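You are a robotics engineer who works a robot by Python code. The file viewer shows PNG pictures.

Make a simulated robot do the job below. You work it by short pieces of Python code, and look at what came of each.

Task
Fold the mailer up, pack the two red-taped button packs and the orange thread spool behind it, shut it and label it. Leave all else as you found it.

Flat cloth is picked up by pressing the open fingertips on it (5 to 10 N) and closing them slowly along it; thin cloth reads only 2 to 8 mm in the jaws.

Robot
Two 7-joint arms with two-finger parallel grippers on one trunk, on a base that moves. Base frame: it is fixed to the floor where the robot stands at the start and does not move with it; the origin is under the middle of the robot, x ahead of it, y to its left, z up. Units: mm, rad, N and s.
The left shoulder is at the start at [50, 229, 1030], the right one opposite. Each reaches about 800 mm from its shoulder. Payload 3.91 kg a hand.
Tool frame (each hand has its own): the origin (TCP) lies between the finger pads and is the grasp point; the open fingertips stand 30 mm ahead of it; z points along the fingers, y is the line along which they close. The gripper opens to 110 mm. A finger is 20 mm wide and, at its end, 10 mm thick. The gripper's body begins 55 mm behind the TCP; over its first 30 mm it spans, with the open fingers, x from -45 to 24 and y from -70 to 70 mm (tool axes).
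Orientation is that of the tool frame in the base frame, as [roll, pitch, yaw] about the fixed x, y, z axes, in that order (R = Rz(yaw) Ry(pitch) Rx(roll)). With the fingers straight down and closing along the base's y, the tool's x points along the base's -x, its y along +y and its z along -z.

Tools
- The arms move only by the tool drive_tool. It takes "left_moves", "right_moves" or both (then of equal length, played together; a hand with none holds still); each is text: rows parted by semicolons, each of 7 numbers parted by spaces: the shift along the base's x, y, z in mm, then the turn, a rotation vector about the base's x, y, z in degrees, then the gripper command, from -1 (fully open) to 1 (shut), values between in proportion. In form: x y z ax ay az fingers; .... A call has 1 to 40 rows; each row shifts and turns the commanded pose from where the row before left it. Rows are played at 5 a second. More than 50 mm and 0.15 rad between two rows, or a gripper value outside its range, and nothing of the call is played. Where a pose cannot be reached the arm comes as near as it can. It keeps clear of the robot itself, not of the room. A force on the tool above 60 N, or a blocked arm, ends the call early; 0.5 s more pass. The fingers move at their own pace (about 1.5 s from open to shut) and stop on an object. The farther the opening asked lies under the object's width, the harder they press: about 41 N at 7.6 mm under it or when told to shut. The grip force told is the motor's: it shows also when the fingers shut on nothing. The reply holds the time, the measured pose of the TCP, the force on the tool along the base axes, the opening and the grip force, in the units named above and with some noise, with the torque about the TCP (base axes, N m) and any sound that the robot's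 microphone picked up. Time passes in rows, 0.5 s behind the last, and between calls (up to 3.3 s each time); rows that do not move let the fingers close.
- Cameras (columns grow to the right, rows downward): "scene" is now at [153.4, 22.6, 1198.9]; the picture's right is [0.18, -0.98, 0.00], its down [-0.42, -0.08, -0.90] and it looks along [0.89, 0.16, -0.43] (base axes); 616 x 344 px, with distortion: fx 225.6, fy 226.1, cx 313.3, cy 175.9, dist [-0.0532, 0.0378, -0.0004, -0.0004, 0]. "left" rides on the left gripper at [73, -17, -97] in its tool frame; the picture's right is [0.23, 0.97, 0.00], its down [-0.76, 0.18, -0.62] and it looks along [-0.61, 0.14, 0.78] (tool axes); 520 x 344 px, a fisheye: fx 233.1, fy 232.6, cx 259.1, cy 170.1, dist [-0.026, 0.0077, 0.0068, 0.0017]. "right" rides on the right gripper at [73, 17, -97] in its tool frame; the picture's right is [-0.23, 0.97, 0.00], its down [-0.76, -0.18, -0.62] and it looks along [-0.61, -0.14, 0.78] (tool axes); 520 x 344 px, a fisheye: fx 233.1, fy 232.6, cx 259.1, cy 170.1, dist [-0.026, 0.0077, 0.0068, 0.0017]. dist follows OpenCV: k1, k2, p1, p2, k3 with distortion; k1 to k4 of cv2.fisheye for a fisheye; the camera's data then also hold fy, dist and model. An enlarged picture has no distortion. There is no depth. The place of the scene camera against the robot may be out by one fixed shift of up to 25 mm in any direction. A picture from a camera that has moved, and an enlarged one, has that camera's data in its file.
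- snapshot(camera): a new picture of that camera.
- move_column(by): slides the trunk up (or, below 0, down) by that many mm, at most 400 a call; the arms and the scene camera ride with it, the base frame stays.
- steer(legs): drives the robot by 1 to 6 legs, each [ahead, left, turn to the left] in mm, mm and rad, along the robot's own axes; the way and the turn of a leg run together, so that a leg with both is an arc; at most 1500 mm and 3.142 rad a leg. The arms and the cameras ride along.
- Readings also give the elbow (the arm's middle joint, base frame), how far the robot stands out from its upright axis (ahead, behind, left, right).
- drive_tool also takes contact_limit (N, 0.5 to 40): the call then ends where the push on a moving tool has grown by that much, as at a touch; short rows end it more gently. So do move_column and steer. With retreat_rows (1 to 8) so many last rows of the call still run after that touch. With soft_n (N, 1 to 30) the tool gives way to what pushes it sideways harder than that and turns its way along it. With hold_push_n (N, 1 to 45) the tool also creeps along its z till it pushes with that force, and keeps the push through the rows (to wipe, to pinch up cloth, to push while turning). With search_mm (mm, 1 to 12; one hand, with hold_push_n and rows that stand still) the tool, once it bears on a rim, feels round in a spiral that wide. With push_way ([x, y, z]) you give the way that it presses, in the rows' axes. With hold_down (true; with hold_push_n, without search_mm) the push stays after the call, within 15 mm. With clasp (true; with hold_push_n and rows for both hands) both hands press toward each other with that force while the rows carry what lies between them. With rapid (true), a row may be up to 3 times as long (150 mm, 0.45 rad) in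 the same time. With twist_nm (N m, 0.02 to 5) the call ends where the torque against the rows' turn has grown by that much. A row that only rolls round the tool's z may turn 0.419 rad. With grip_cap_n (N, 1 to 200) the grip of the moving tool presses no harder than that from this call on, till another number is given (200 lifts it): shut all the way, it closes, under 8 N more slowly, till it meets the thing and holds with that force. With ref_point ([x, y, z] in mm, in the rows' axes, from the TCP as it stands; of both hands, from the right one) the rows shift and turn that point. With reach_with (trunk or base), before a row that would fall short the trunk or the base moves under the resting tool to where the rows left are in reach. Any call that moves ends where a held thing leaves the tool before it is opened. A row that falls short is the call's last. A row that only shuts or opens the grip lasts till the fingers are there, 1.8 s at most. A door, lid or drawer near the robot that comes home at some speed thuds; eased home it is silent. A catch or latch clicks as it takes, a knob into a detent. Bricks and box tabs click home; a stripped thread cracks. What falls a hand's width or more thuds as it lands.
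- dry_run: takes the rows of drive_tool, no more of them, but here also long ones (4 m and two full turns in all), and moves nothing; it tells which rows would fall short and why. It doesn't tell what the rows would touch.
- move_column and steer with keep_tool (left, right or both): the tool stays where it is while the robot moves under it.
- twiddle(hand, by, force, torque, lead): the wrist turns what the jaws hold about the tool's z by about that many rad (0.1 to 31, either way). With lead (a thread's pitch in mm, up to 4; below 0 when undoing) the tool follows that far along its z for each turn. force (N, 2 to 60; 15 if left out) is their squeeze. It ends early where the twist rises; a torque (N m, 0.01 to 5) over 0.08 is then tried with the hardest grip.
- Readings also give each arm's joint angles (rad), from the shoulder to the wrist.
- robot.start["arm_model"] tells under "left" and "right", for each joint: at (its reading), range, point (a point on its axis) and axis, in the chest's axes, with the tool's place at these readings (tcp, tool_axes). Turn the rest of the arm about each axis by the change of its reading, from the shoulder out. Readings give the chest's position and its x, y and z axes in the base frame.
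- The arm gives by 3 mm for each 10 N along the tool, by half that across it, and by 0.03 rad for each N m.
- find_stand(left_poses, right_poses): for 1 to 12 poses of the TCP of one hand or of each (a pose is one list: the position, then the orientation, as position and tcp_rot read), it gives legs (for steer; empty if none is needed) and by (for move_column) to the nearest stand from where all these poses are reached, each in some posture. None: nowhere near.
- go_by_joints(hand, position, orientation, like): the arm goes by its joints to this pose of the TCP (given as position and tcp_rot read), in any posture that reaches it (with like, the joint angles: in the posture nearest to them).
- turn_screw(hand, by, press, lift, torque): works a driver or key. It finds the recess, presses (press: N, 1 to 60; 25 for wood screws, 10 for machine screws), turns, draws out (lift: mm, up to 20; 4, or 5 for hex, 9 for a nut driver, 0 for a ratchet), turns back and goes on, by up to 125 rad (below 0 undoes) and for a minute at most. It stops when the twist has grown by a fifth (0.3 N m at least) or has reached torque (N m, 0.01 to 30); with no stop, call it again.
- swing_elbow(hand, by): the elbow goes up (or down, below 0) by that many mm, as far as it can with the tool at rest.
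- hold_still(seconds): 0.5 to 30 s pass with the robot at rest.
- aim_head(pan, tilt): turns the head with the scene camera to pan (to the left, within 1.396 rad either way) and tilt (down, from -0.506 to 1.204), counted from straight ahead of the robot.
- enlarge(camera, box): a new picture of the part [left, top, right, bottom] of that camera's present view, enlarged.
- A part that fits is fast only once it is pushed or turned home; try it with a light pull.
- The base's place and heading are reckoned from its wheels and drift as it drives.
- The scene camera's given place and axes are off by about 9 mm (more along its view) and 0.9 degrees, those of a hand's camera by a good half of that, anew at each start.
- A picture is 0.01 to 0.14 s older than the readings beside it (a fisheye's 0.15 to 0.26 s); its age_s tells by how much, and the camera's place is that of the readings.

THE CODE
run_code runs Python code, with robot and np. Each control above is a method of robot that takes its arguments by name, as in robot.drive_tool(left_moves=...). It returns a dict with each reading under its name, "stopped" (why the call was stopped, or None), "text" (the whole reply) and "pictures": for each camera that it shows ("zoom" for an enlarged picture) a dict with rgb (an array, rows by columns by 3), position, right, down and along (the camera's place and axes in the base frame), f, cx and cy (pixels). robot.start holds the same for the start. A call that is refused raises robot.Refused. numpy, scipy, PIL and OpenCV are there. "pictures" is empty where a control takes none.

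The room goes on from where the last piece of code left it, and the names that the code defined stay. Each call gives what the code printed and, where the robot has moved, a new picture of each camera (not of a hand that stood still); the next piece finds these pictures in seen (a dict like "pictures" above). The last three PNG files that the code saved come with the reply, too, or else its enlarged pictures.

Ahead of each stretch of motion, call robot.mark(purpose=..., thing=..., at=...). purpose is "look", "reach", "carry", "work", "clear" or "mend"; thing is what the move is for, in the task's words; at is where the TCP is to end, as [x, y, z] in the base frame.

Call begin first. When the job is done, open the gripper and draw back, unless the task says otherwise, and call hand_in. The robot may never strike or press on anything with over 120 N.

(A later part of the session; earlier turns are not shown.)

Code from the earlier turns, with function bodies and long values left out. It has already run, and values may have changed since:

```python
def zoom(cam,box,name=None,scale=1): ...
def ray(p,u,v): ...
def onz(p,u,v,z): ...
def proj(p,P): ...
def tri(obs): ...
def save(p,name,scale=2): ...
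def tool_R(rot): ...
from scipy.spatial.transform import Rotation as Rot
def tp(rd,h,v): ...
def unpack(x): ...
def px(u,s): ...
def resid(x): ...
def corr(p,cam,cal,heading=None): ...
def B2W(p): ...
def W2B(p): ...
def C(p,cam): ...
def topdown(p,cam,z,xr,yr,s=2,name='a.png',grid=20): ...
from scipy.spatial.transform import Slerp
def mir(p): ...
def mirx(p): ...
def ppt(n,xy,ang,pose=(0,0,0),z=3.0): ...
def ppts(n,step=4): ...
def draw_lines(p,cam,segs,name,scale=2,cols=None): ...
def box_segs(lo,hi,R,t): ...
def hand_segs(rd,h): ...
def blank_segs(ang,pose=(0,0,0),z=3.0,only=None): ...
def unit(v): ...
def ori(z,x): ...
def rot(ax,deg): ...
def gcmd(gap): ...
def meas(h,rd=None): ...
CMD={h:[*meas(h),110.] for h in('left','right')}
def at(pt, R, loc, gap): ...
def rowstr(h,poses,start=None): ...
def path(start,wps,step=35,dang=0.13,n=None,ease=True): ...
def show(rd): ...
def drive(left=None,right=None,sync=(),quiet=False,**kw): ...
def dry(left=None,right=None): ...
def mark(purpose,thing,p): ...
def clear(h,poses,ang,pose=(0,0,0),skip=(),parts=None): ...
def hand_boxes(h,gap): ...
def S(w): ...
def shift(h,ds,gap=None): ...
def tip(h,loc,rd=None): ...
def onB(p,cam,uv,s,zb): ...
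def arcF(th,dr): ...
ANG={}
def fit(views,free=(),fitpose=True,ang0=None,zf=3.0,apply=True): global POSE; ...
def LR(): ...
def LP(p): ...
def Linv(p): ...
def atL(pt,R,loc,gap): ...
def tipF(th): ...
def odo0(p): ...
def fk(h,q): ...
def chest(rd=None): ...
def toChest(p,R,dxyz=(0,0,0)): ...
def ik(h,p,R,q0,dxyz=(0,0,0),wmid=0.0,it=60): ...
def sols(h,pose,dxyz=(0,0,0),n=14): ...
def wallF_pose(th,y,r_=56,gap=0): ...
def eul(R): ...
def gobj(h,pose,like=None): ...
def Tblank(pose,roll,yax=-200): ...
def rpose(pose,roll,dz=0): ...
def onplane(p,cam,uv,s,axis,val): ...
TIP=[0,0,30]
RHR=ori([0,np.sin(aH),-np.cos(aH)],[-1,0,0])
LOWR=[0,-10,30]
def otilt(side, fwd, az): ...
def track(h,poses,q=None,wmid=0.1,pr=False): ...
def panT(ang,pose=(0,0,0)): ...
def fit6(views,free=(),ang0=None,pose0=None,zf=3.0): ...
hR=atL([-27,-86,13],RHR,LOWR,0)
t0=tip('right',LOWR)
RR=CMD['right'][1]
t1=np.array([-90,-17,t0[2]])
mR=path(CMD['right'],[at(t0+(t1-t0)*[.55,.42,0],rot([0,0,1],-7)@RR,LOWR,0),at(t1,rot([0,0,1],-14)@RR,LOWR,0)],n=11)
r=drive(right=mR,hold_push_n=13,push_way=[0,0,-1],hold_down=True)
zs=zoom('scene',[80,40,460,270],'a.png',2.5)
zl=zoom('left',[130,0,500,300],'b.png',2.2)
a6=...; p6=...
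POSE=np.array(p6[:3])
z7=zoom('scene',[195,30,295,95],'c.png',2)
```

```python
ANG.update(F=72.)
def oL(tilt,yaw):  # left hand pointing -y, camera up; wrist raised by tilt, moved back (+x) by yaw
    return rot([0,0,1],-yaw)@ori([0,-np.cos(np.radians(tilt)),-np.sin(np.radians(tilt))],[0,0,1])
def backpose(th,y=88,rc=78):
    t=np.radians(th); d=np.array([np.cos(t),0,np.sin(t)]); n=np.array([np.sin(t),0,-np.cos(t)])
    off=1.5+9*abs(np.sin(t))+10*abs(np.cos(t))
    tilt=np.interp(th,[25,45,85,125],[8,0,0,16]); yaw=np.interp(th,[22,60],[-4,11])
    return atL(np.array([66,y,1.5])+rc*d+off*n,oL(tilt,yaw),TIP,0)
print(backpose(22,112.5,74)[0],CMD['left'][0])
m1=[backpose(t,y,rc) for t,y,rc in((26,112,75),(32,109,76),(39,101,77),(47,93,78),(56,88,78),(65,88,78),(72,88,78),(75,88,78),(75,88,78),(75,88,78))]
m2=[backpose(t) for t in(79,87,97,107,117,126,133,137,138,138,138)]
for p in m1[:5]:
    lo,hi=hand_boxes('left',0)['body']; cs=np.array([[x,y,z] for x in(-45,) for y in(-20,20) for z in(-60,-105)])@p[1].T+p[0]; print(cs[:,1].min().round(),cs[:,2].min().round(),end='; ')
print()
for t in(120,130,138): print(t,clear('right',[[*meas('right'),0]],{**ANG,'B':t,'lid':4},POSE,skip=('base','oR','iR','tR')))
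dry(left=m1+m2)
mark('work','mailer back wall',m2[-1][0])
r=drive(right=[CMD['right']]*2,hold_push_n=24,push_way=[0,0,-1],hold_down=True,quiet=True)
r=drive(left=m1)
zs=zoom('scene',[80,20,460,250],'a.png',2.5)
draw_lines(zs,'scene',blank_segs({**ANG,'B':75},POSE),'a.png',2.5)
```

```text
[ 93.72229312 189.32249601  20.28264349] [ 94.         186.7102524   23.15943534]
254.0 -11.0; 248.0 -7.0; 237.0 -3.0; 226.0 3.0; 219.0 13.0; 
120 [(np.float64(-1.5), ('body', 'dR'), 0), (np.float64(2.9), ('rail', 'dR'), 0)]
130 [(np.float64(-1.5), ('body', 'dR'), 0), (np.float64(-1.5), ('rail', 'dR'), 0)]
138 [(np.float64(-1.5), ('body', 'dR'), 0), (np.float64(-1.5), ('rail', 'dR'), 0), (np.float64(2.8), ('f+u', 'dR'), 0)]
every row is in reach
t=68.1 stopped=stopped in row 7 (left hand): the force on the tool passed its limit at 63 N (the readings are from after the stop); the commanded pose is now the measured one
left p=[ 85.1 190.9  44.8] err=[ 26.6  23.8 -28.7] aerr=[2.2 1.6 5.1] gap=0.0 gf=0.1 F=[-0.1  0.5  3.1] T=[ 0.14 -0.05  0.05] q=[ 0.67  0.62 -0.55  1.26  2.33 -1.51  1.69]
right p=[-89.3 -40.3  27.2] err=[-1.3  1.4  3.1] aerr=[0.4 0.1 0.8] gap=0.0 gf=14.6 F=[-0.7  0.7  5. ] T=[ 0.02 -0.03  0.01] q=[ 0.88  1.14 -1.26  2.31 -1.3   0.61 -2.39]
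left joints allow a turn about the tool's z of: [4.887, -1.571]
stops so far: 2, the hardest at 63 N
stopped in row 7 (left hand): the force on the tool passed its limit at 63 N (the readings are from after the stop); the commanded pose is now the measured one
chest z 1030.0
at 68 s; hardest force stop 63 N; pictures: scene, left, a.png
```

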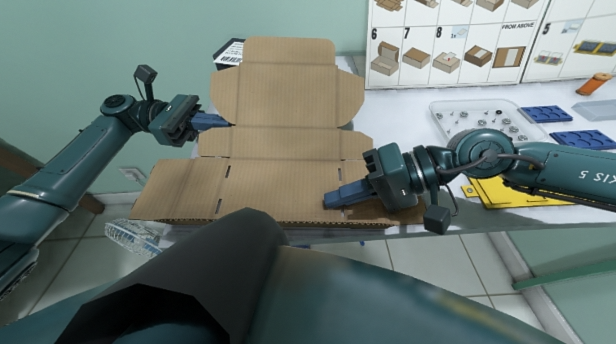

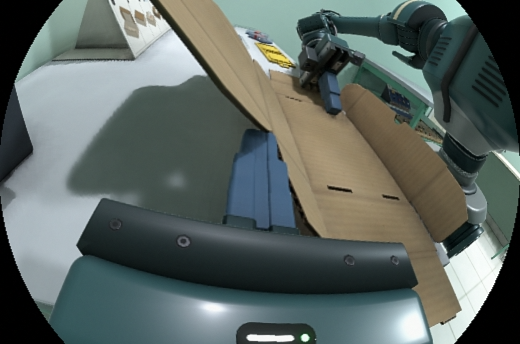

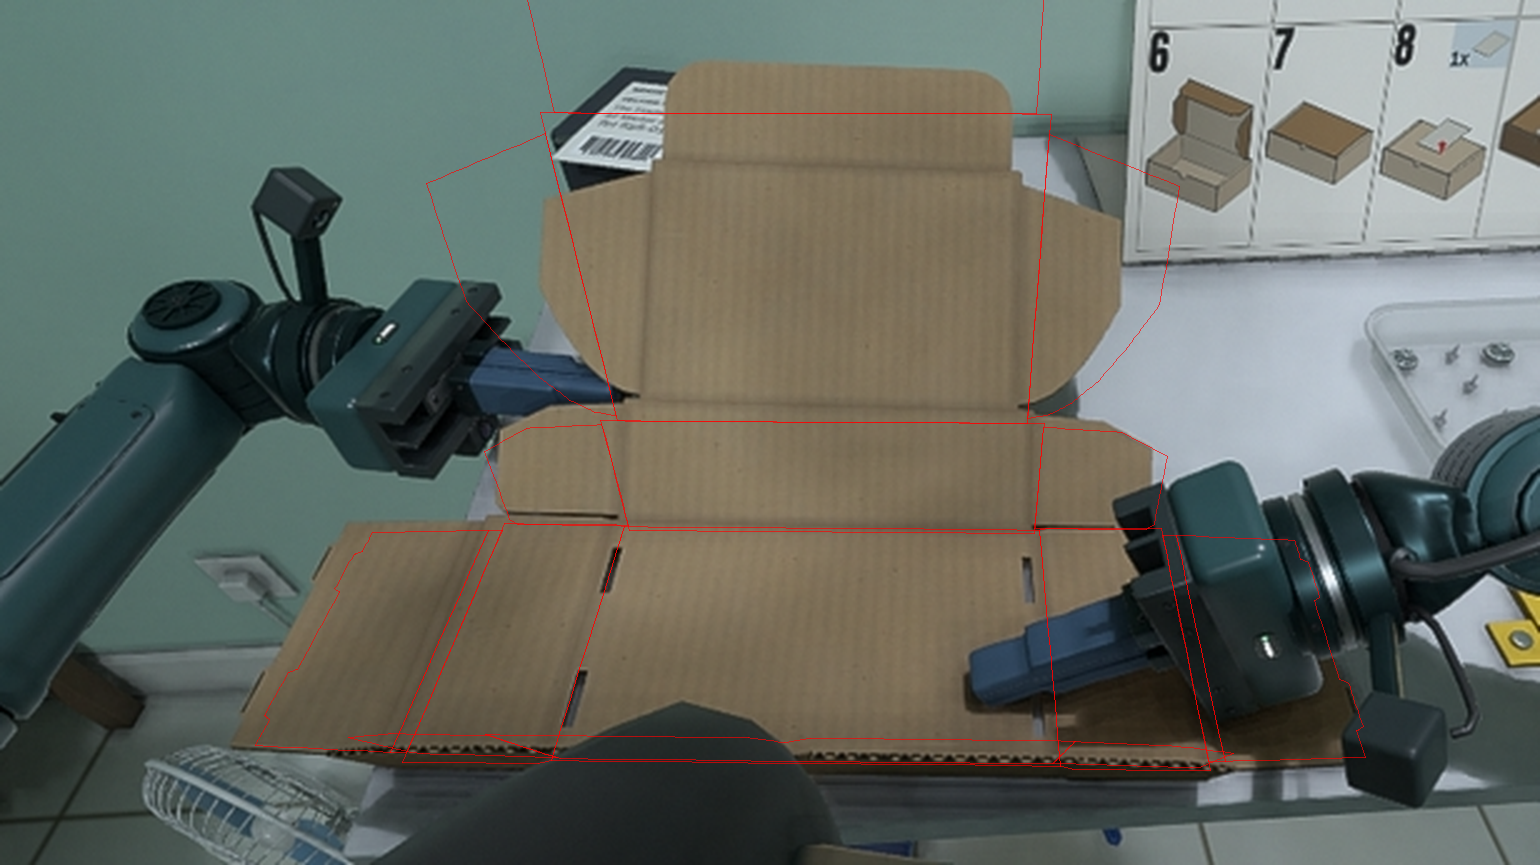

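```python
def hand_boxes(h,gap):
    s=1 if h=='right' else -1; g=gap/2
    b={'f+':([-10,g,8],[10,g+10,30]),'f-':([-10,-g-10,8],[10,-g,30]),'f+u':([-10,g,-55],[10,g+15,8]),'f-u':([-10,-g-15,-55],[10,-g,8]),
       'rail':([-24,-max(48,g+15),-72],[24,max(48,g+15),-55]),'body':([-24,-55,-105],[26,55,-72]),'conn':([-47,-28,-110],[-22,28,-57]),'wrist':([-42,-42,-235],[42,42,-105]),'cam':([55,17*s-24,-130],[105,17*s+24,-88])}
    return {k:(np.array(a,float),np.array(c,float)) for k,(a,c) in b.items()}
def surf(lo,hi,n=5):
    g=np.stack(np.meshgrid(*[np.linspace(lo[i],hi[i],max(2,int((hi[i]-lo[i])/7)+1)) for i in range(3)]),-1).reshape(-1,3)
    return g[((g==lo)|(g==hi)).any(1)]
ENV={'bench':(np.eye(3),np.zeros(3),[-149,-930,-70],[445,249,0]),
 'dispenser':(rot([0,0,1],-17.5),np.array([274,122.,0]),[0,0,0],[107,120,73]),
 'label':(rot([0,0,1],-17.5),np.array([248.7,153.5,73.4]),[0,0,-.5],[112,76,.5]),
 'sheet':(rot([0,1,0],22),np.array([245,-149.,0]),[0,-760,0],[120,0,300]),
 'tray':(np.eye(3),np.zeros(3),[30,-475,0],[180,-283,27]),
 'jig':(np.eye(3),np.zeros(3),[-118,-530,0],[-15,-255,8]),
 'wall':(np.eye(3),np.zeros(3),[440,-1500,-800],[500,1500,1500])}
def envclear(h,poses,lim=6,skip=()):
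    best={}; prev=CMD[h]
    for i,w in enumerate(poses):
        for f in(0.5,1):
            p=prev[0]+(w[0]-prev[0])*f; R=Slerp([0,1],Rot.from_matrix([prev[1],w[1]]))(f).as_matrix()
            for k,(lo,hi) in hand_boxes(h,max(w[2],0)).items():
                Q=surf(lo,hi)@R.T+p
                for n,(Re,te,a,b) in ENV.items():
                    if n in skip: continue
                    U=(Q-te)@Re; e=np.maximum(np.array(a)-U,U-np.array(b))
                    d=(np.linalg.norm(np.maximum(e,0),axis=1)+np.minimum(e.max(1),0)).min()
                    if d<best.get((k,n),(lim,))[0]: best[(k,n)]=(round(float(d),1),i)
        prev=w
    return sorted([(v[0],k,v[1]) for k,v in best.items()])
_drive=drive
def drive(left=None,right=None,margin=0.0,skip=(),**kw):
    for h,m in(('left',left),('right',right)):
        if m is not None:
            bad=[b for b in envclear(h,m,skip=skip) if b[0]<margin]
            if bad: raise RuntimeError('not run, %s hand would touch: %s'%(h,bad))
    return _drive(left=left,right=right,**kw)
_clear=clear
def clear(*a,**k): return [(float(x[0]),*x[1:]) for x in _clear(*a,**k)]
CMD['right'][:2]=meas('right')
a6,p6=fit6([(zs,'scene',2.5,dict(lidL=(651,159),lidR=(1020,171),dL1=(540,289),dL2=(545,201),dR1=(1121,305),dR2=(1121,219),eBL0=(500,512),eBL1=(499,432),eBR1=(1151,452),iLb=(346,521),iLf=(230,745),oLb=(486,516),sLB=(612,569),sLF=(575,698),sRB=(1027,580),eFL1=(328,752),eFR1=(1233,771)))],free=['F','B','lid','dL'],ang0={'F':72,'B':40},pose0=[-55,57,-4,0,0,0])
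print('L tip local',Linv(tip('left',TIP)))
p,R,_=CMD['left']
m1=[[p+[-1,3,6],R,0.]]+[backpose(t,y,rc) for t,y,rc in((52,111,77),(58,105,78),(64,97,78),(70,90,78),(75,88,78),(77,88,78),(77,88,78),(77,88,78))]
print([ (w[0].round()) for w in m1]); print(envclear('left',m1,lim=15))
```

```text
pose x y yaw z roll pitch [-57.7  59.5  -3.7   4.3   2.1  -1.7] {'F': 69.1, 'B': 34.3, 'lid': -3.1, 'dL': -0.6} res {'lidL': 0.9, 'lidR': 0.6, 'dL1': 0.5, 'dL2': 0.4, 'dR1': 1.3, 'dR2': 0.7, 'eBL0': 0.8, 'eBL1': 1.2, 'eBR1': 2.2, 'iLb': 1.3, 'iLf': 0.7, 'oLb': 0.8, 'sLB': 0.5, 'sLF': 0.1, 'sRB': 0.2, 'eFL1': 0.9, 'eFR1': 1.0}
L tip local [125.99524134 113.25044677  43.84820817]
[array([ 84., 194.,  51.]), array([ 85., 189.,  53.]), array([ 80., 183.,  60.]), array([ 73., 175.,  65.]), array([ 65., 169.,  70.]), array([ 58., 167.,  74.]), array([ 56., 167.,  75.]), array([ 56., 167.,  75.]), array([ 56., 167.,  75.])]
[(1.7, ('conn', 'bench'), 0)]
at 68 s; pictures: none, as the robot has not moved
```

```python
POSE=np.array([-55.,58,-3.9])
mark('mend','mailer back wall',m1[-1][0])
r=drive(right=[CMD['right']]*2,hold_push_n=24,push_way=[0,0,-1],hold_down=True,quiet=True,skip=('bench',))
m1=[[p+[-1,3,7],R,0.]]+[backpose(t,y,rc) for t,y,rc in((54,111,77),(59,105,78),(65,97,78),(71,90,78),(76,88,78),(78,88,78),(78,88,78),(78,88,78))]
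r=drive(left=m1)
zs=zoom('scene',[60,0,470,260],'a.png',2.5)
draw_lines(zs,'scene',blank_segs({**ANG,'B':78},POSE),'a.png',2.5)
```

```text
t=70.9 stopped=None
left p=[ 54.6 175.5  72.5] err=[ 1.8  7.1 -2.7] aerr=[-0.1 -0.4 -0. ] gap=0.0 gf=0.1 F=[ 5.8 12.9 -2.4] T=[ 0.01 -0.09 -0.05] q=[ 0.64  0.63 -0.53  1.41  2.37 -1.51  1.74]
right p=[-85.9 -42.6  25.2] err=[ 3.9 -2.9  0.5] aerr=[-0.1 -0.4 -1. ] gap=0.0 gf=14.5 F=[  1.8 -11.7  24. ] T=[-0.2   0.07 -0.42] q=[ 0.88  1.15 -1.25  2.31 -1.31  0.59 -2.39]
left_mean force: [-8.3, 12.1, -2.56]
right_mean force: [10.14, -5.24, 24.45]
left joints allow a turn about the tool's z of: [4.887, -1.571]
stops so far: 2, the hardest at 63 N
chest z 1029.2
at 71 s; pictures: scene, right, left, a.png
```

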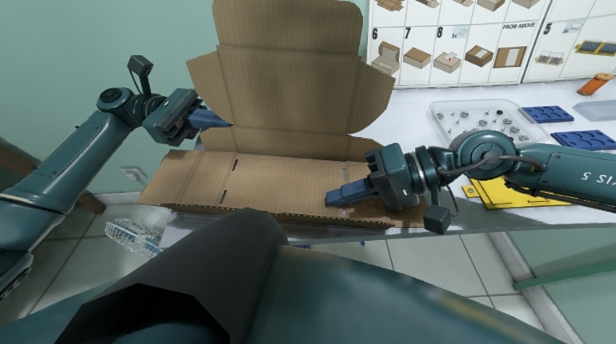

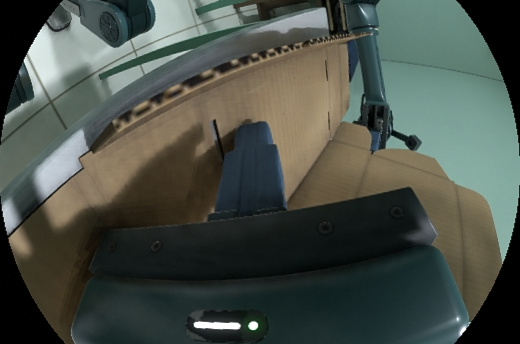

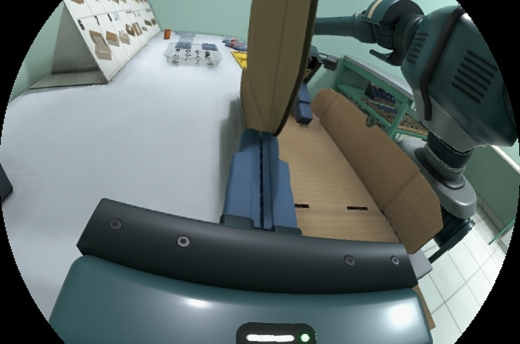

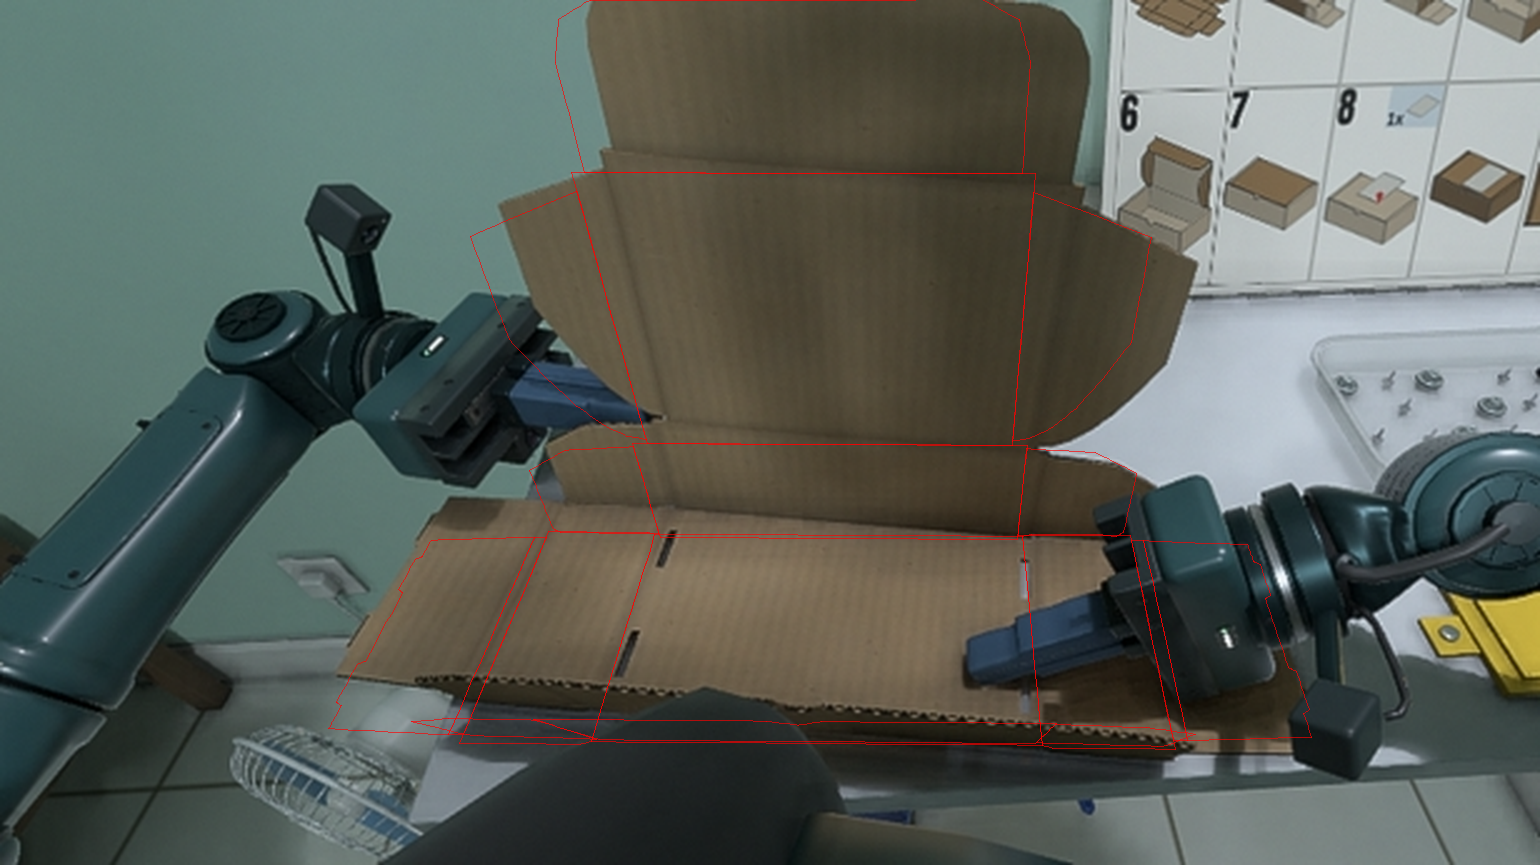

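```python
zl=zoom('left',[190,60,350,230],'a.png',2.2)
zr=zoom('right',[310,90,440,220],'b.png',2.2)
a6,p6=fit6([(zs,'scene',2.5,dict(lidL=(601,149),lidR=(1084,186),dL1=(531,303),dL2=(498,205),dR1=(1168,363),dR2=(1197,262),eBL1=(546,443),iLb=(448,497),iLf=(336,675),sLB=(666,548),sLF=(626,653),sRB=(1024,579),eFL1=(415,681),eFR1=(1193,747)))],free=['F','B','lid','dL'],ang0={'F':72,'B':75},pose0=[-55,57,-7,0,0,0])
T=panT(a6,p6); R_,t_=T['B']; print('L tip in back wall frame',R_.T@(tip('left',TIP)-t_))
```

```text
pose x y yaw z roll pitch [-48.4  53.8  -7.5   4.1   2.4  -0.6] {'F': 70.3, 'B': 86.4, 'lid': -5.0, 'dL': -6.1} res {'lidL': 0.8, 'lidR': 0.5, 'dL1': 2.8, 'dL2': 1.1, 'dR1': 1.1, 'dR2': 0.6, 'eBL1': 1.3, 'iLb': 0.9, 'iLf': 0.9, 'sLB': 0.1, 'sLF': 0.8, 'sRB': 1.1, 'eFL1': 1.4, 'eFR1': 1.6}
L tip in back wall frame [128.43703487 107.11829382 -11.7251761 ]
at 71 s; pictures: a.png, b.png
```

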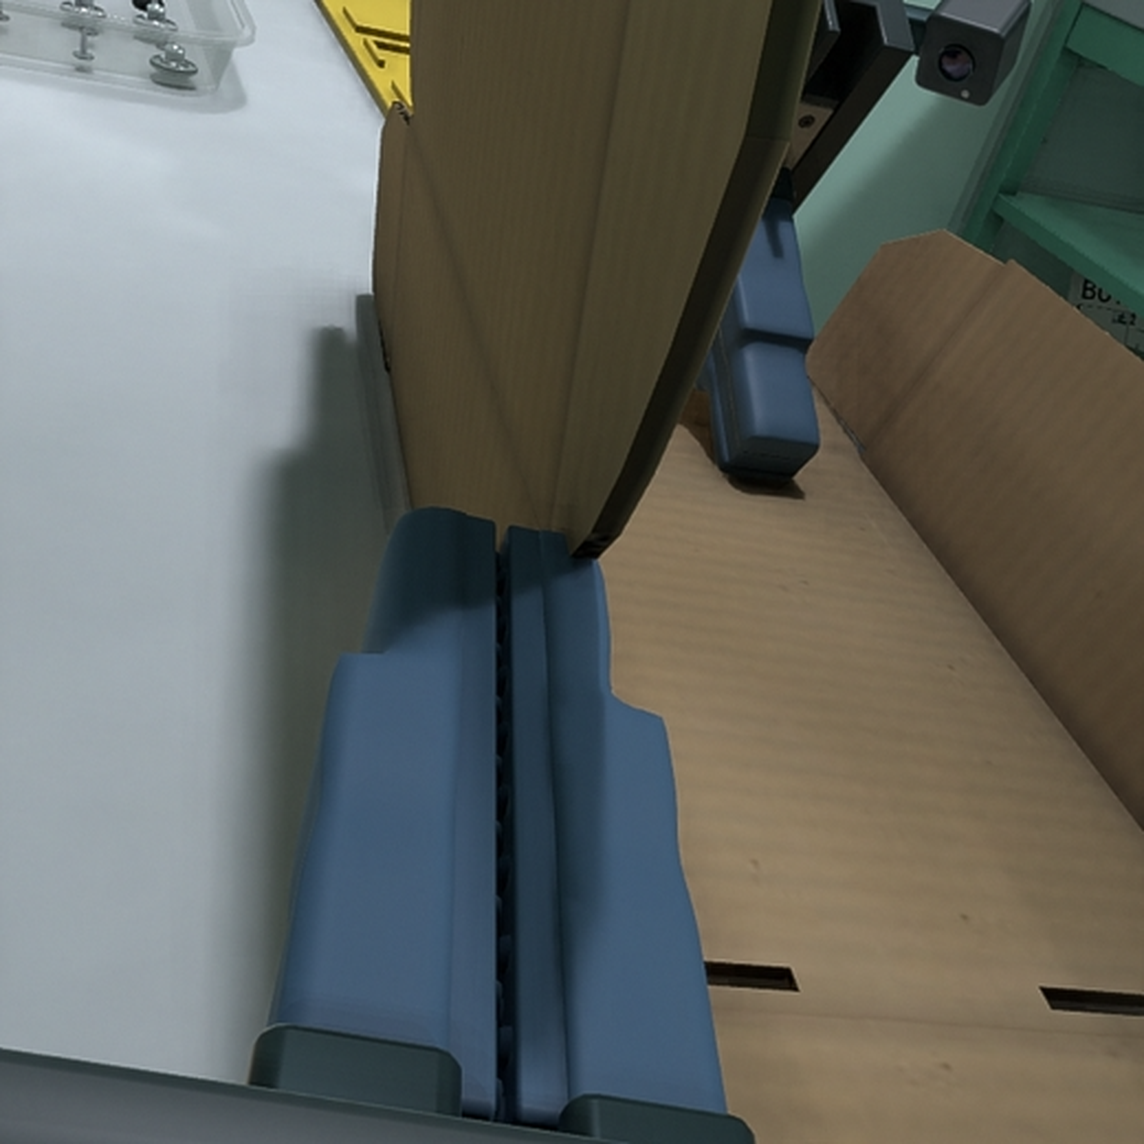

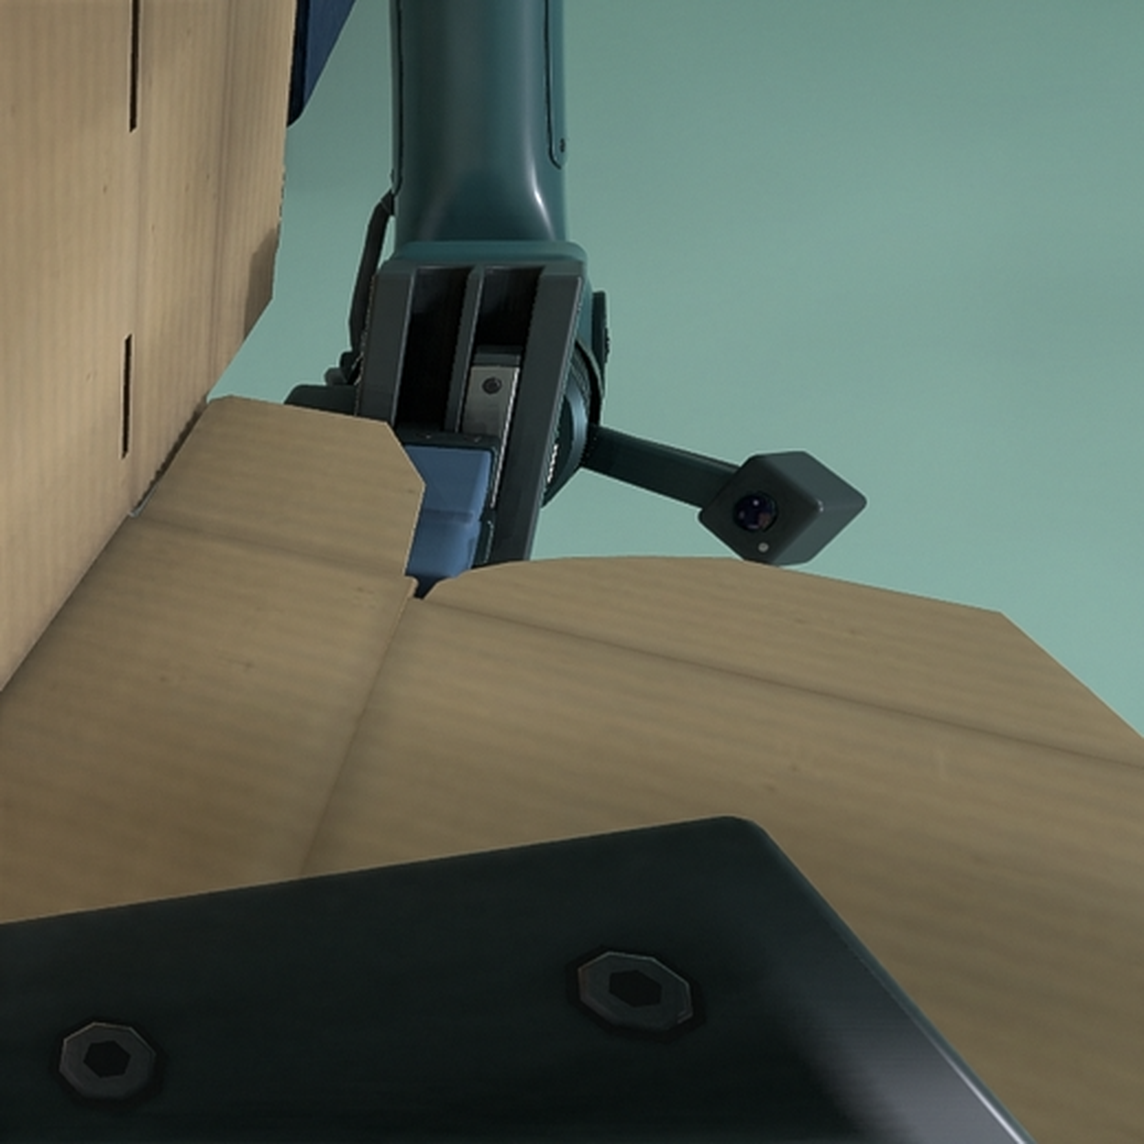

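```python
POSE=np.array([-49.,54.5,-7.2]); ANG.update(F=71.)
tl=Linv(tip('left',TIP)); print(tl,np.hypot(tl[0]-66,tl[2]-1.5))
p,R,_=CMD['left']
Rloc=LR().T@R
def backpose2(th,rc,y=108):
    t=np.radians(th); d=np.array([np.cos(t),0,np.sin(t)]); n=np.array([np.sin(t),0,-np.cos(t)])
    off=1.5+9*abs(np.sin(t))+9*abs(np.cos(t))
    tilt=np.interp(th,[88,125],[0,16])
    return atL(np.array([66,y,1.5])+rc*d+off*n,oL(tilt,np.interp(th,[88,120],[7.7,5])),TIP,0)
m2=[backpose2(t,rc) for t,rc in((88,70),(96,68),(105,65),(114,63),(122,62),(128,62),(131,62),(131,62),(131,62))]
print((m2[0][0]-p).round(1),envclear('left',m2,lim=15)); dry(left=m2)
print(clear('left',m2[-1:],{**ANG,'B':131},POSE))
```

```text
[ 83.60874563 103.29313172  72.48346172] 73.13494212585586
[-1.9 12.3 -4.1] []
every row is in reach
[(-0.3, ('f+', 'eBL'), 0), (3.6, ('f+', 'dL'), 0), (4.8, ('f+', 'B'), 0), (6.7, ('f+u', 'eBL'), 0), (6.8, ('f-', 'eBL'), 0)]
at 71 s; pictures: scene
```

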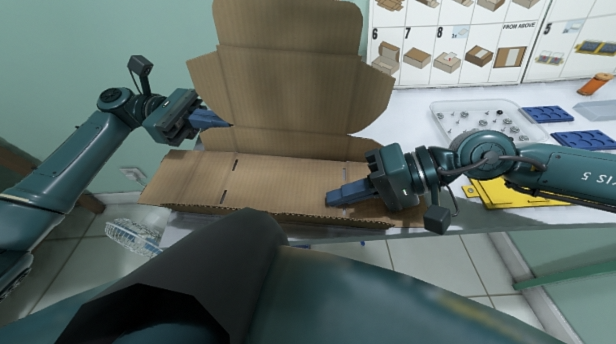

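```python
m2=[backpose2(t,rc,y) for t,rc,y in((88,71,102),(96,69,104),(105,66,105),(114,64,105.5),(122,63,105.5),(128,62,105.5),(131,62,105.5),(131,62,105.5),(131,62,105.5))]
mark('work','mailer back wall',m2[-1][0])
r=drive(left=m2)
zs=zoom('scene',[60,30,470,290],'a.png',2.5)
draw_lines(zs,'scene',blank_segs({**ANG,'B':131},POSE),'a.png',2.5)
```

```text
t=72.8 stopped=None
left p=[  8.2 183.9  66.3] err=[2.2 1.1 0.4] aerr=[-0.7 -0.2  0.4] gap=0.0 gf=0.0 F=[5.4 1.1 2.9] T=[-0.02 -0.04  0.09] q=[ 0.56  0.84 -0.53  1.73  2.22 -1.37  1.87]
right p=[-90.3 -41.   23.5] err=[-0.5 -1.3 -1.2] aerr=[-0.5 -0.1  1. ] gap=0.0 gf=14.4 F=[-2.4 -6.3 24.2] T=[-0.4   0.11  0.49] q=[ 0.88  1.14 -1.25  2.3  -1.29  0.62 -2.41]
left_mean force: [1.32, 4.95, 2.41]
right_mean force: [4.08, -5.79, 23.85]
left joints allow a turn about the tool's z of: [5.061, -1.222]
stops so far: 2, the hardest at 63 N
chest z 1030.6
at 73 s; pictures: scene, right, left, a.png
```

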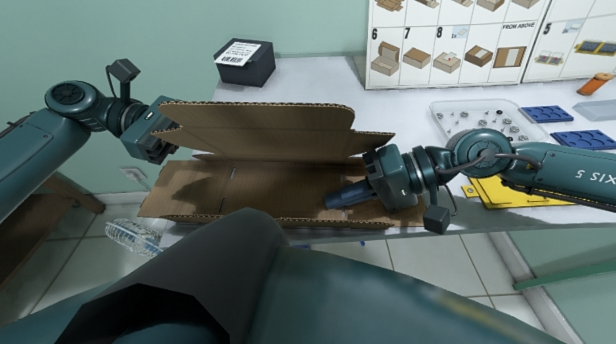

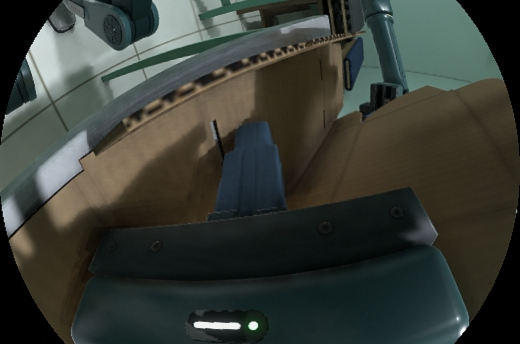

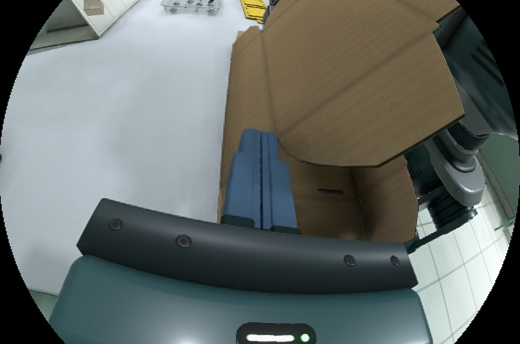

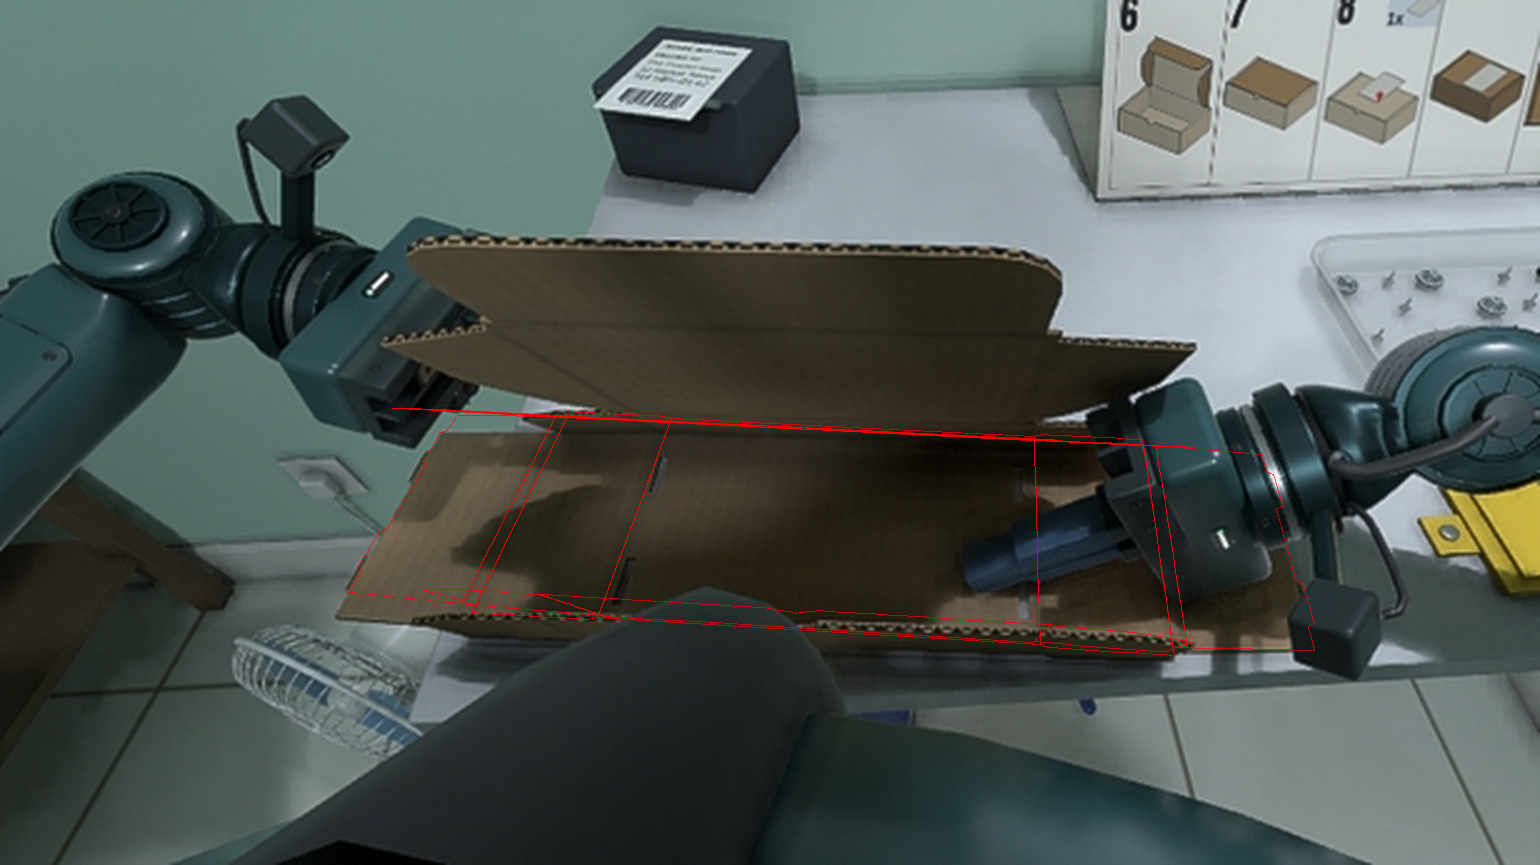

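```python
a6,p6=fit6([(zs,'scene',2.5,dict(lidL=(486,322),lidR=(1059,335),dL2=(382,342),dR2=(1196,347),iLb=(441,434),iLf=(335,618),sLB=(657,475),sLF=(624,580),sRB=(1018,484),eFL1=(413,622),eFR1=(1193,646),eBL1=(521,419))),
 (seen['left'],'left',1,{('dL',185,150,0):(376,166),('dL',232,150,0):(462,115),'sLF':(330,190)})],free=['F','B','lid','dL','dR','eBL'],ang0={'F':72,'B':122},pose0=[-55,57,-4.5,0,0,0],zf=1.5)
T=panT(a6,p6); R_,t_=T['B']; print('L tip in back wall frame',R_.T@(tip('left',TIP)-t_))
print(clear('right',[[*meas('right'),0]],a6,p6))
zr=zoom('right',[250,60,520,260],'b.png',2)
```

```text
pose x y yaw z roll pitch [-53.9  57.5  -5.1  -1.1   0.2   0.5] {'F': 69.0, 'B': 126.1, 'lid': -8.4, 'dL': -0.6, 'dR': -6.3, 'eBL': -1.4} res {'lidL': 0.7, 'lidR': 0.4, 'dL2': 1.2, 'dR2': 1.2, 'iLb': 0.5, 'iLf': 0.4, 'sLB': 1.2, 'sLF': 0.4, 'sRB': 1.2, 'eFL1': 1.0, 'eFR1': 0.8, 'eBL1': 0.0, "('dL', 185, 150, 0)": 0.5, "('dL', 232, 150, 0)": 1.6}
L tip in back wall frame [124.10144427 102.91714376 -17.20719375]
[(-1.5, ('f-', 'base'), 0), (-0.8, ('conn', 'dR'), 0), (0.7, ('body', 'dR'), 0), (4.8, ('f-u', 'base'), 0), (6.5, ('f-u', 'oR'), 0), (6.7, ('rail', 'tR'), 0), (6.8, ('f+', 'base'), 0), (7.0, ('rail', 'dR'), 0), (7.2, ('rail', 'oR'), 0), (7.3, ('rail', 'iR'), 0)]
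at 73 s; pictures: b.png
```

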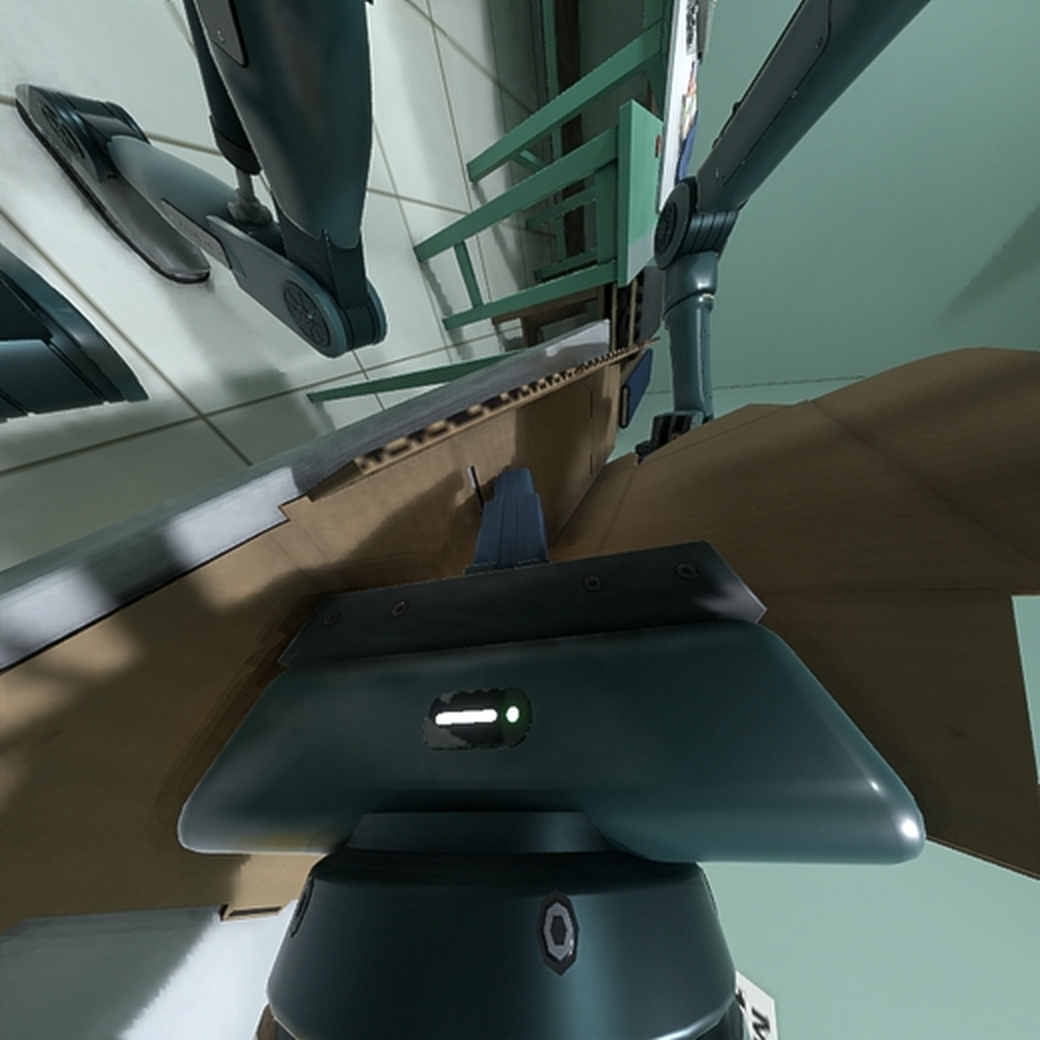

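```python
POSE=np.array([-53.9,57.5,-5.1]); ANG.update(F=70.,B=63.,lid=0.)
def earpose(side,wall,thw,n_push,n_stop,y,r_=33,tilt=18):
    # side +1 left/-1 right; wall +1 back/-1 front; n: inward from the wall plane; pads at n_push and n_stop
    t=np.radians(thw); d=np.array([wall*np.cos(t),0,np.sin(t)]); nin=np.array([-wall*np.sin(t),0,np.cos(t)])
    pt=np.array([66*wall,side*y,1.5])+r_*d+nin*(n_push+n_stop)/2
    a=np.radians(tilt); z=np.array([0,-side,0])*np.cos(a)-d*np.sin(a)
    return atL(pt,ori(z,d),TIP,max(0,n_push-n_stop))
def earseq(side,wall,thw,r_=33,tilt=18):
    E=lambda a,b,y:earpose(side,wall,thw,a,b,y,r_,tilt)
    A=[E(*v) for v in((2,-8,147),(13,-9,145),(23,-10,140),(31,-10,132),(36,-10,121),(38,-10,108),(38,-10,94),(37,-10,80),(35,-10,68),(33,-10,62))]
    Cc=[E(*v) for v in((24,-6,60),(14,-3,60))]+[E(2,2,60)]*3
    return A,Cc,E
A_,C_,E=earseq(1,1,72)
ret=path(CMD['left'],[backpose2(106,55,118),[*E(-5,-5,146)[:2],0.]],n=6,ease=False)
m=ret+A_
print(envclear('left',m+C_,lim=8)); dry(left=m+C_)
print(clear('left',m+C_,{**ANG,'B':72},POSE,skip=('B','eBL')))
print([Linv(w[0]+w[1]@TIP).round() for w in ret])
```

```text
[(7.9, ('conn', 'bench'), 18)]
every row is in reach
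[(-1.5, ('cam', 'dL'), 14), (4.1, ('rail', 'dL'), 20), (5.1, ('f-u', 'lid'), 18), (5.4, ('f+u', 'lid'), 18), (6.3, ('f-u', 'dL'), 18), (6.6, ('f+u', 'dL'), 20)]
[array([ 57., 112.,  58.]), array([ 65., 121.,  57.]), array([ 71., 128.,  52.]), array([ 76., 135.,  46.]), array([ 80., 141.,  39.]), array([ 81., 146.,  31.])]
at 73 s; pictures: scene
```

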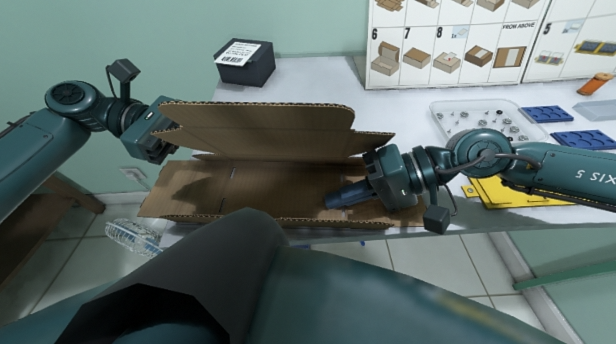

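```python
def earseq(side,wall,thw,r_=35,tilt=16,yend=74):
    E=lambda a,b,y:earpose(side,wall,thw,a,b,y,r_,tilt)
    A=[E(*v) for v in((2,-8,147),(13,-9,145),(23,-10,140),(31,-10,132),(36,-10,121),(38,-10,108),(37,-10,95),(35,-10,83),(32,-9,yend+1),(30,-8,yend))]
    Cc=[E(*v) for v in((22,-6,yend),(13,-3,yend))]+[E(2,2,yend)]*3
    return A,Cc,E
A_,C_,E=earseq(1,1,72)
ret=path(CMD['left'],[backpose2(106,55,118),[*E(-5,-5,146)[:2],0.]],n=6,ease=False)
m=ret+A_
c_=clear('left',m+C_,{**ANG,'B':72},POSE,skip=('B','eBL')); print(c_)
assert min([x[0] for x in c_]+[9])>1
mark('work','mailer left back ear',C_[-1][0])
r=drive(left=m)
zl=zoom('left',[130,20,400,240],'a.png',2)
zs=zoom('scene',[130,60,330,240],'b.png',2.2)
```

```text
[(7.3, ('cam', 'dL'), 15)]
t=77.1 stopped=None
left p=[ 24.9 153.9  43.4] err=[ 1.1  0.1 -2.7] aerr=[-0.3 -0.1 -0. ] gap=38.2 gf=1.1 F=[-0.4 -0.4  0.7] T=[-0.01  0.03 -0.01] q=[ 0.61  0.78 -0.64  1.68  2.19 -1.28  2.16]
right p=[-90.2 -40.8  23.6] err=[-0.4 -1.1 -1.1] aerr=[-0.5 -0.2  0.8] gap=0.0 gf=14.2 F=[-1.3 -6.2 23.6] T=[-0.46  0.18  0.42] q=[ 0.88  1.14 -1.25  2.3  -1.3   0.62 -2.41]
left joints allow a turn about the tool's z of: [5.236, -1.222]
stops so far: 2, the hardest at 63 N
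chest z 1030.5
at 77 s; pictures: scene, left, a.png, b.png
```

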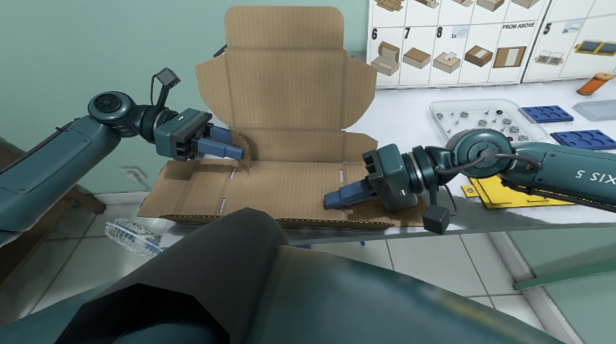

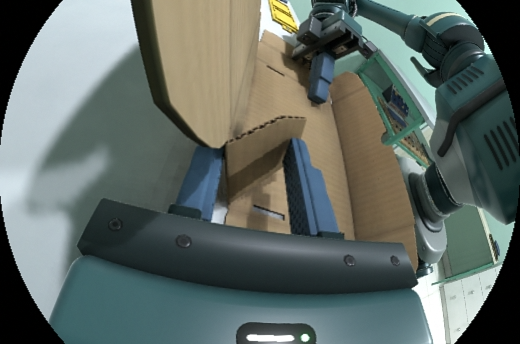

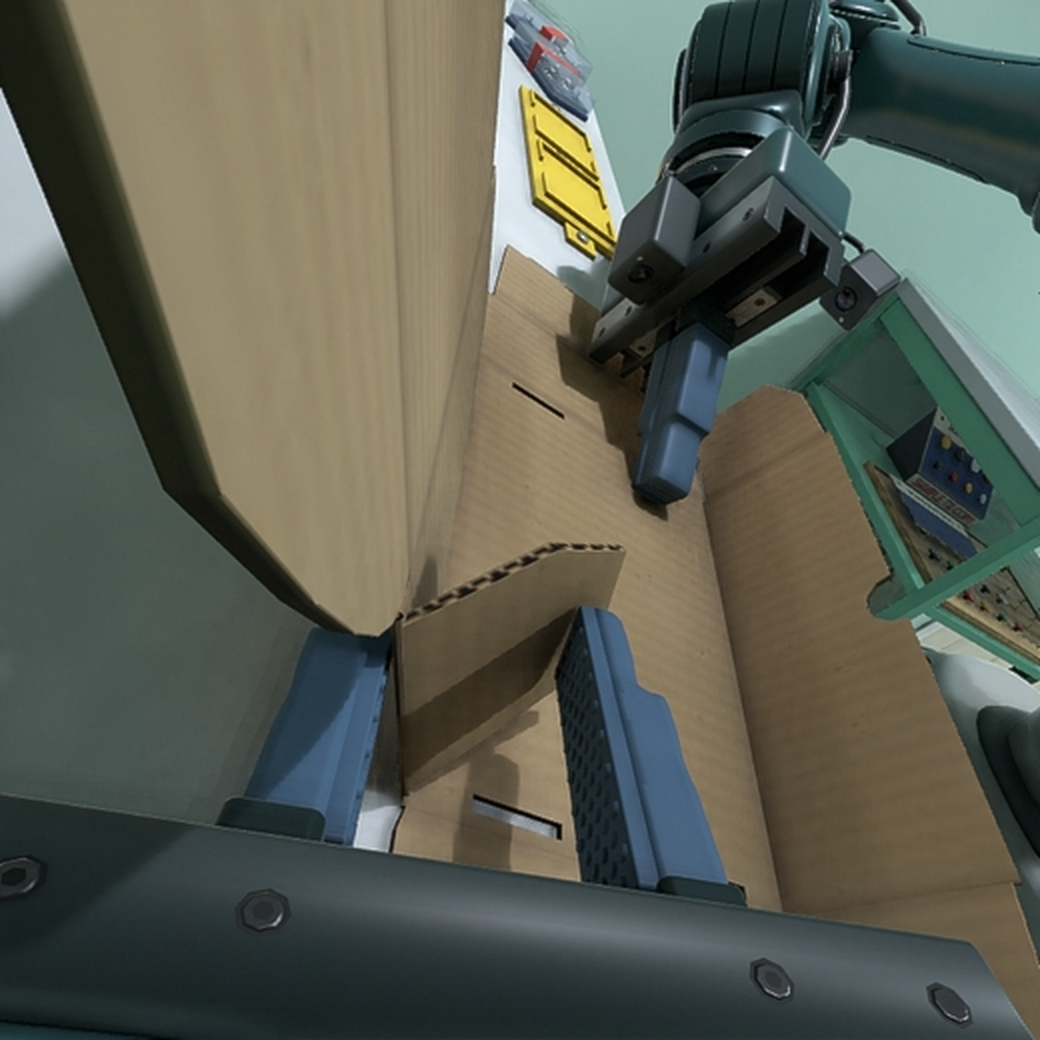

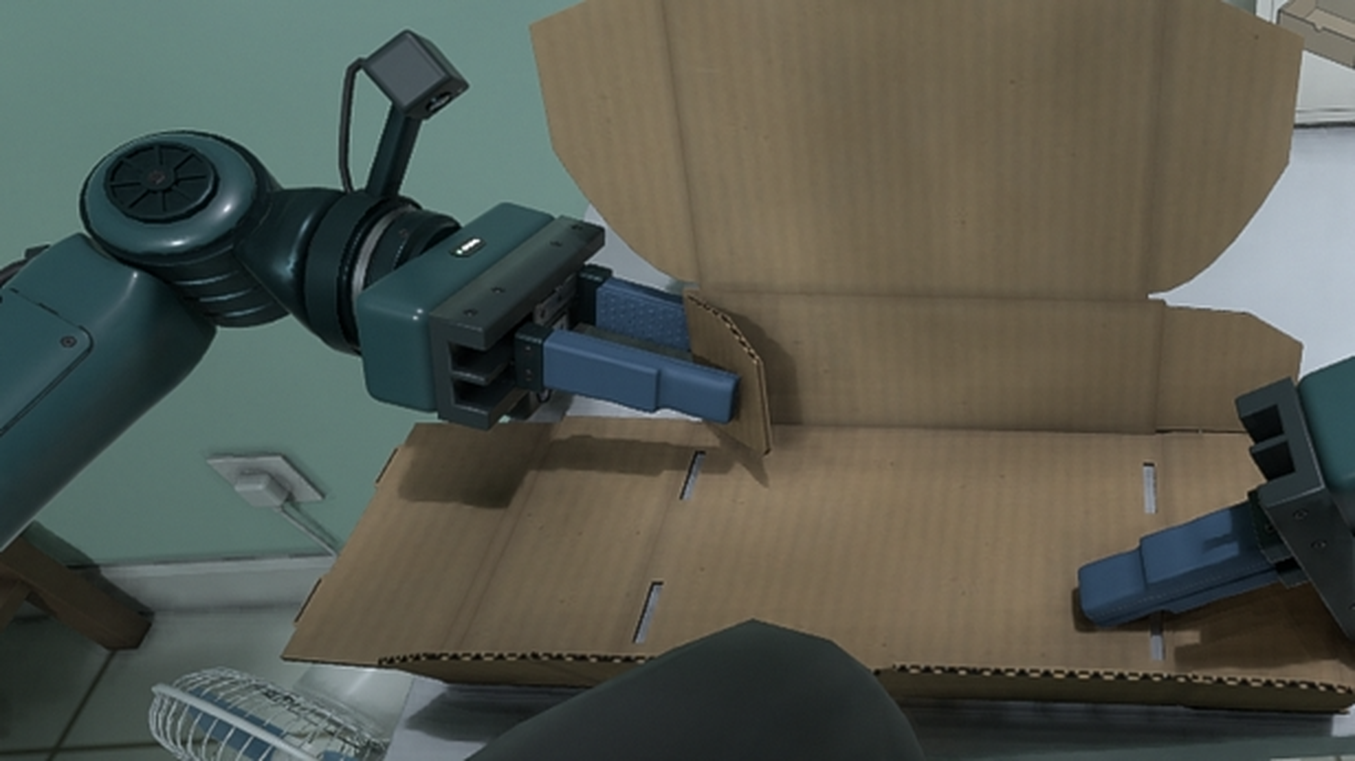

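```python
C_=[E(*v) for v in((22,-6,74),(13,-4,74),(6,-2,74),(6,-2,74),(6,-2,74),(6,-2,74))]
r=drive(left=C_,grip_cap_n=10)
zl=zoom('left',[170,60,350,230],'a.png',2)
out=[E(*v) for v in((16,-8,78),(26,-12,92),(32,-14,112),(32,-14,135),(28,-14,155),(22,-12,168))]
mark('clear','mailer left back ear',out[-1][0])
r=drive(left=out)
zl=zoom('left',[130,20,400,240],'b.png',2)
zs=zoom('scene',[130,20,400,240],'c.png',2.4)
```

```text
t=78.7 stopped=None
left p=[ 33.2 153.1  40.7] err=[ 0.8  0.  -2.6] aerr=[-0.4 -0.3 -0.3] gap=15.9 gf=1.3 F=[1.5 0.9 0.2] T=[-0.04  0.01 -0.02] q=[ 0.63  0.75 -0.65  1.63  2.18 -1.3   2.15]
right p=[-90.2 -40.8  23.6] err=[-0.4 -1.1 -1.1] aerr=[-0.5 -0.2  0.8] gap=0.0 gf=14.6 F=[-1.6 -6.5 24. ] T=[-0.42  0.13  0.38] q=[ 0.88  1.14 -1.26  2.3  -1.3   0.62 -2.41]
left_mean force: [-0.37, 0.77, 0.53]
right_mean force: [3.81, -4.33, 23.68]
left joints allow a turn about the tool's z of: [5.236, -1.222]
stops so far: 2, the hardest at 63 N
chest z 1030.5
t=80.4 stopped=None
left p=[ 37.2 246.9  39.6] err=[-0.7 -0.  -4.6] aerr=[-0.5 -0.3  0.1] gap=35.7 gf=0.1 F=[ 0.1  1.1 -0.3] T=[-0.01  0.01 -0.02] q=[ 0.59  0.88 -0.55  1.5   2.3  -1.5   2.02]
right p=[-90.2 -40.6  23.6] err=[-0.4 -1.  -1.1] aerr=[-0.5 -0.1  0.6] gap=0.0 gf=14.1 F=[-1.  -4.6 23.4] T=[-0.4   0.11  0.34] q=[ 0.88  1.14 -1.26  2.3  -1.3   0.62 -2.4 ]
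left joints allow a turn about the tool's z of: [5.236, -1.047]
stops so far: 2, the hardest at 63 N
chest z 1030.5
at 80 s; pictures: scene, left, a.png, b.png, c.png
```

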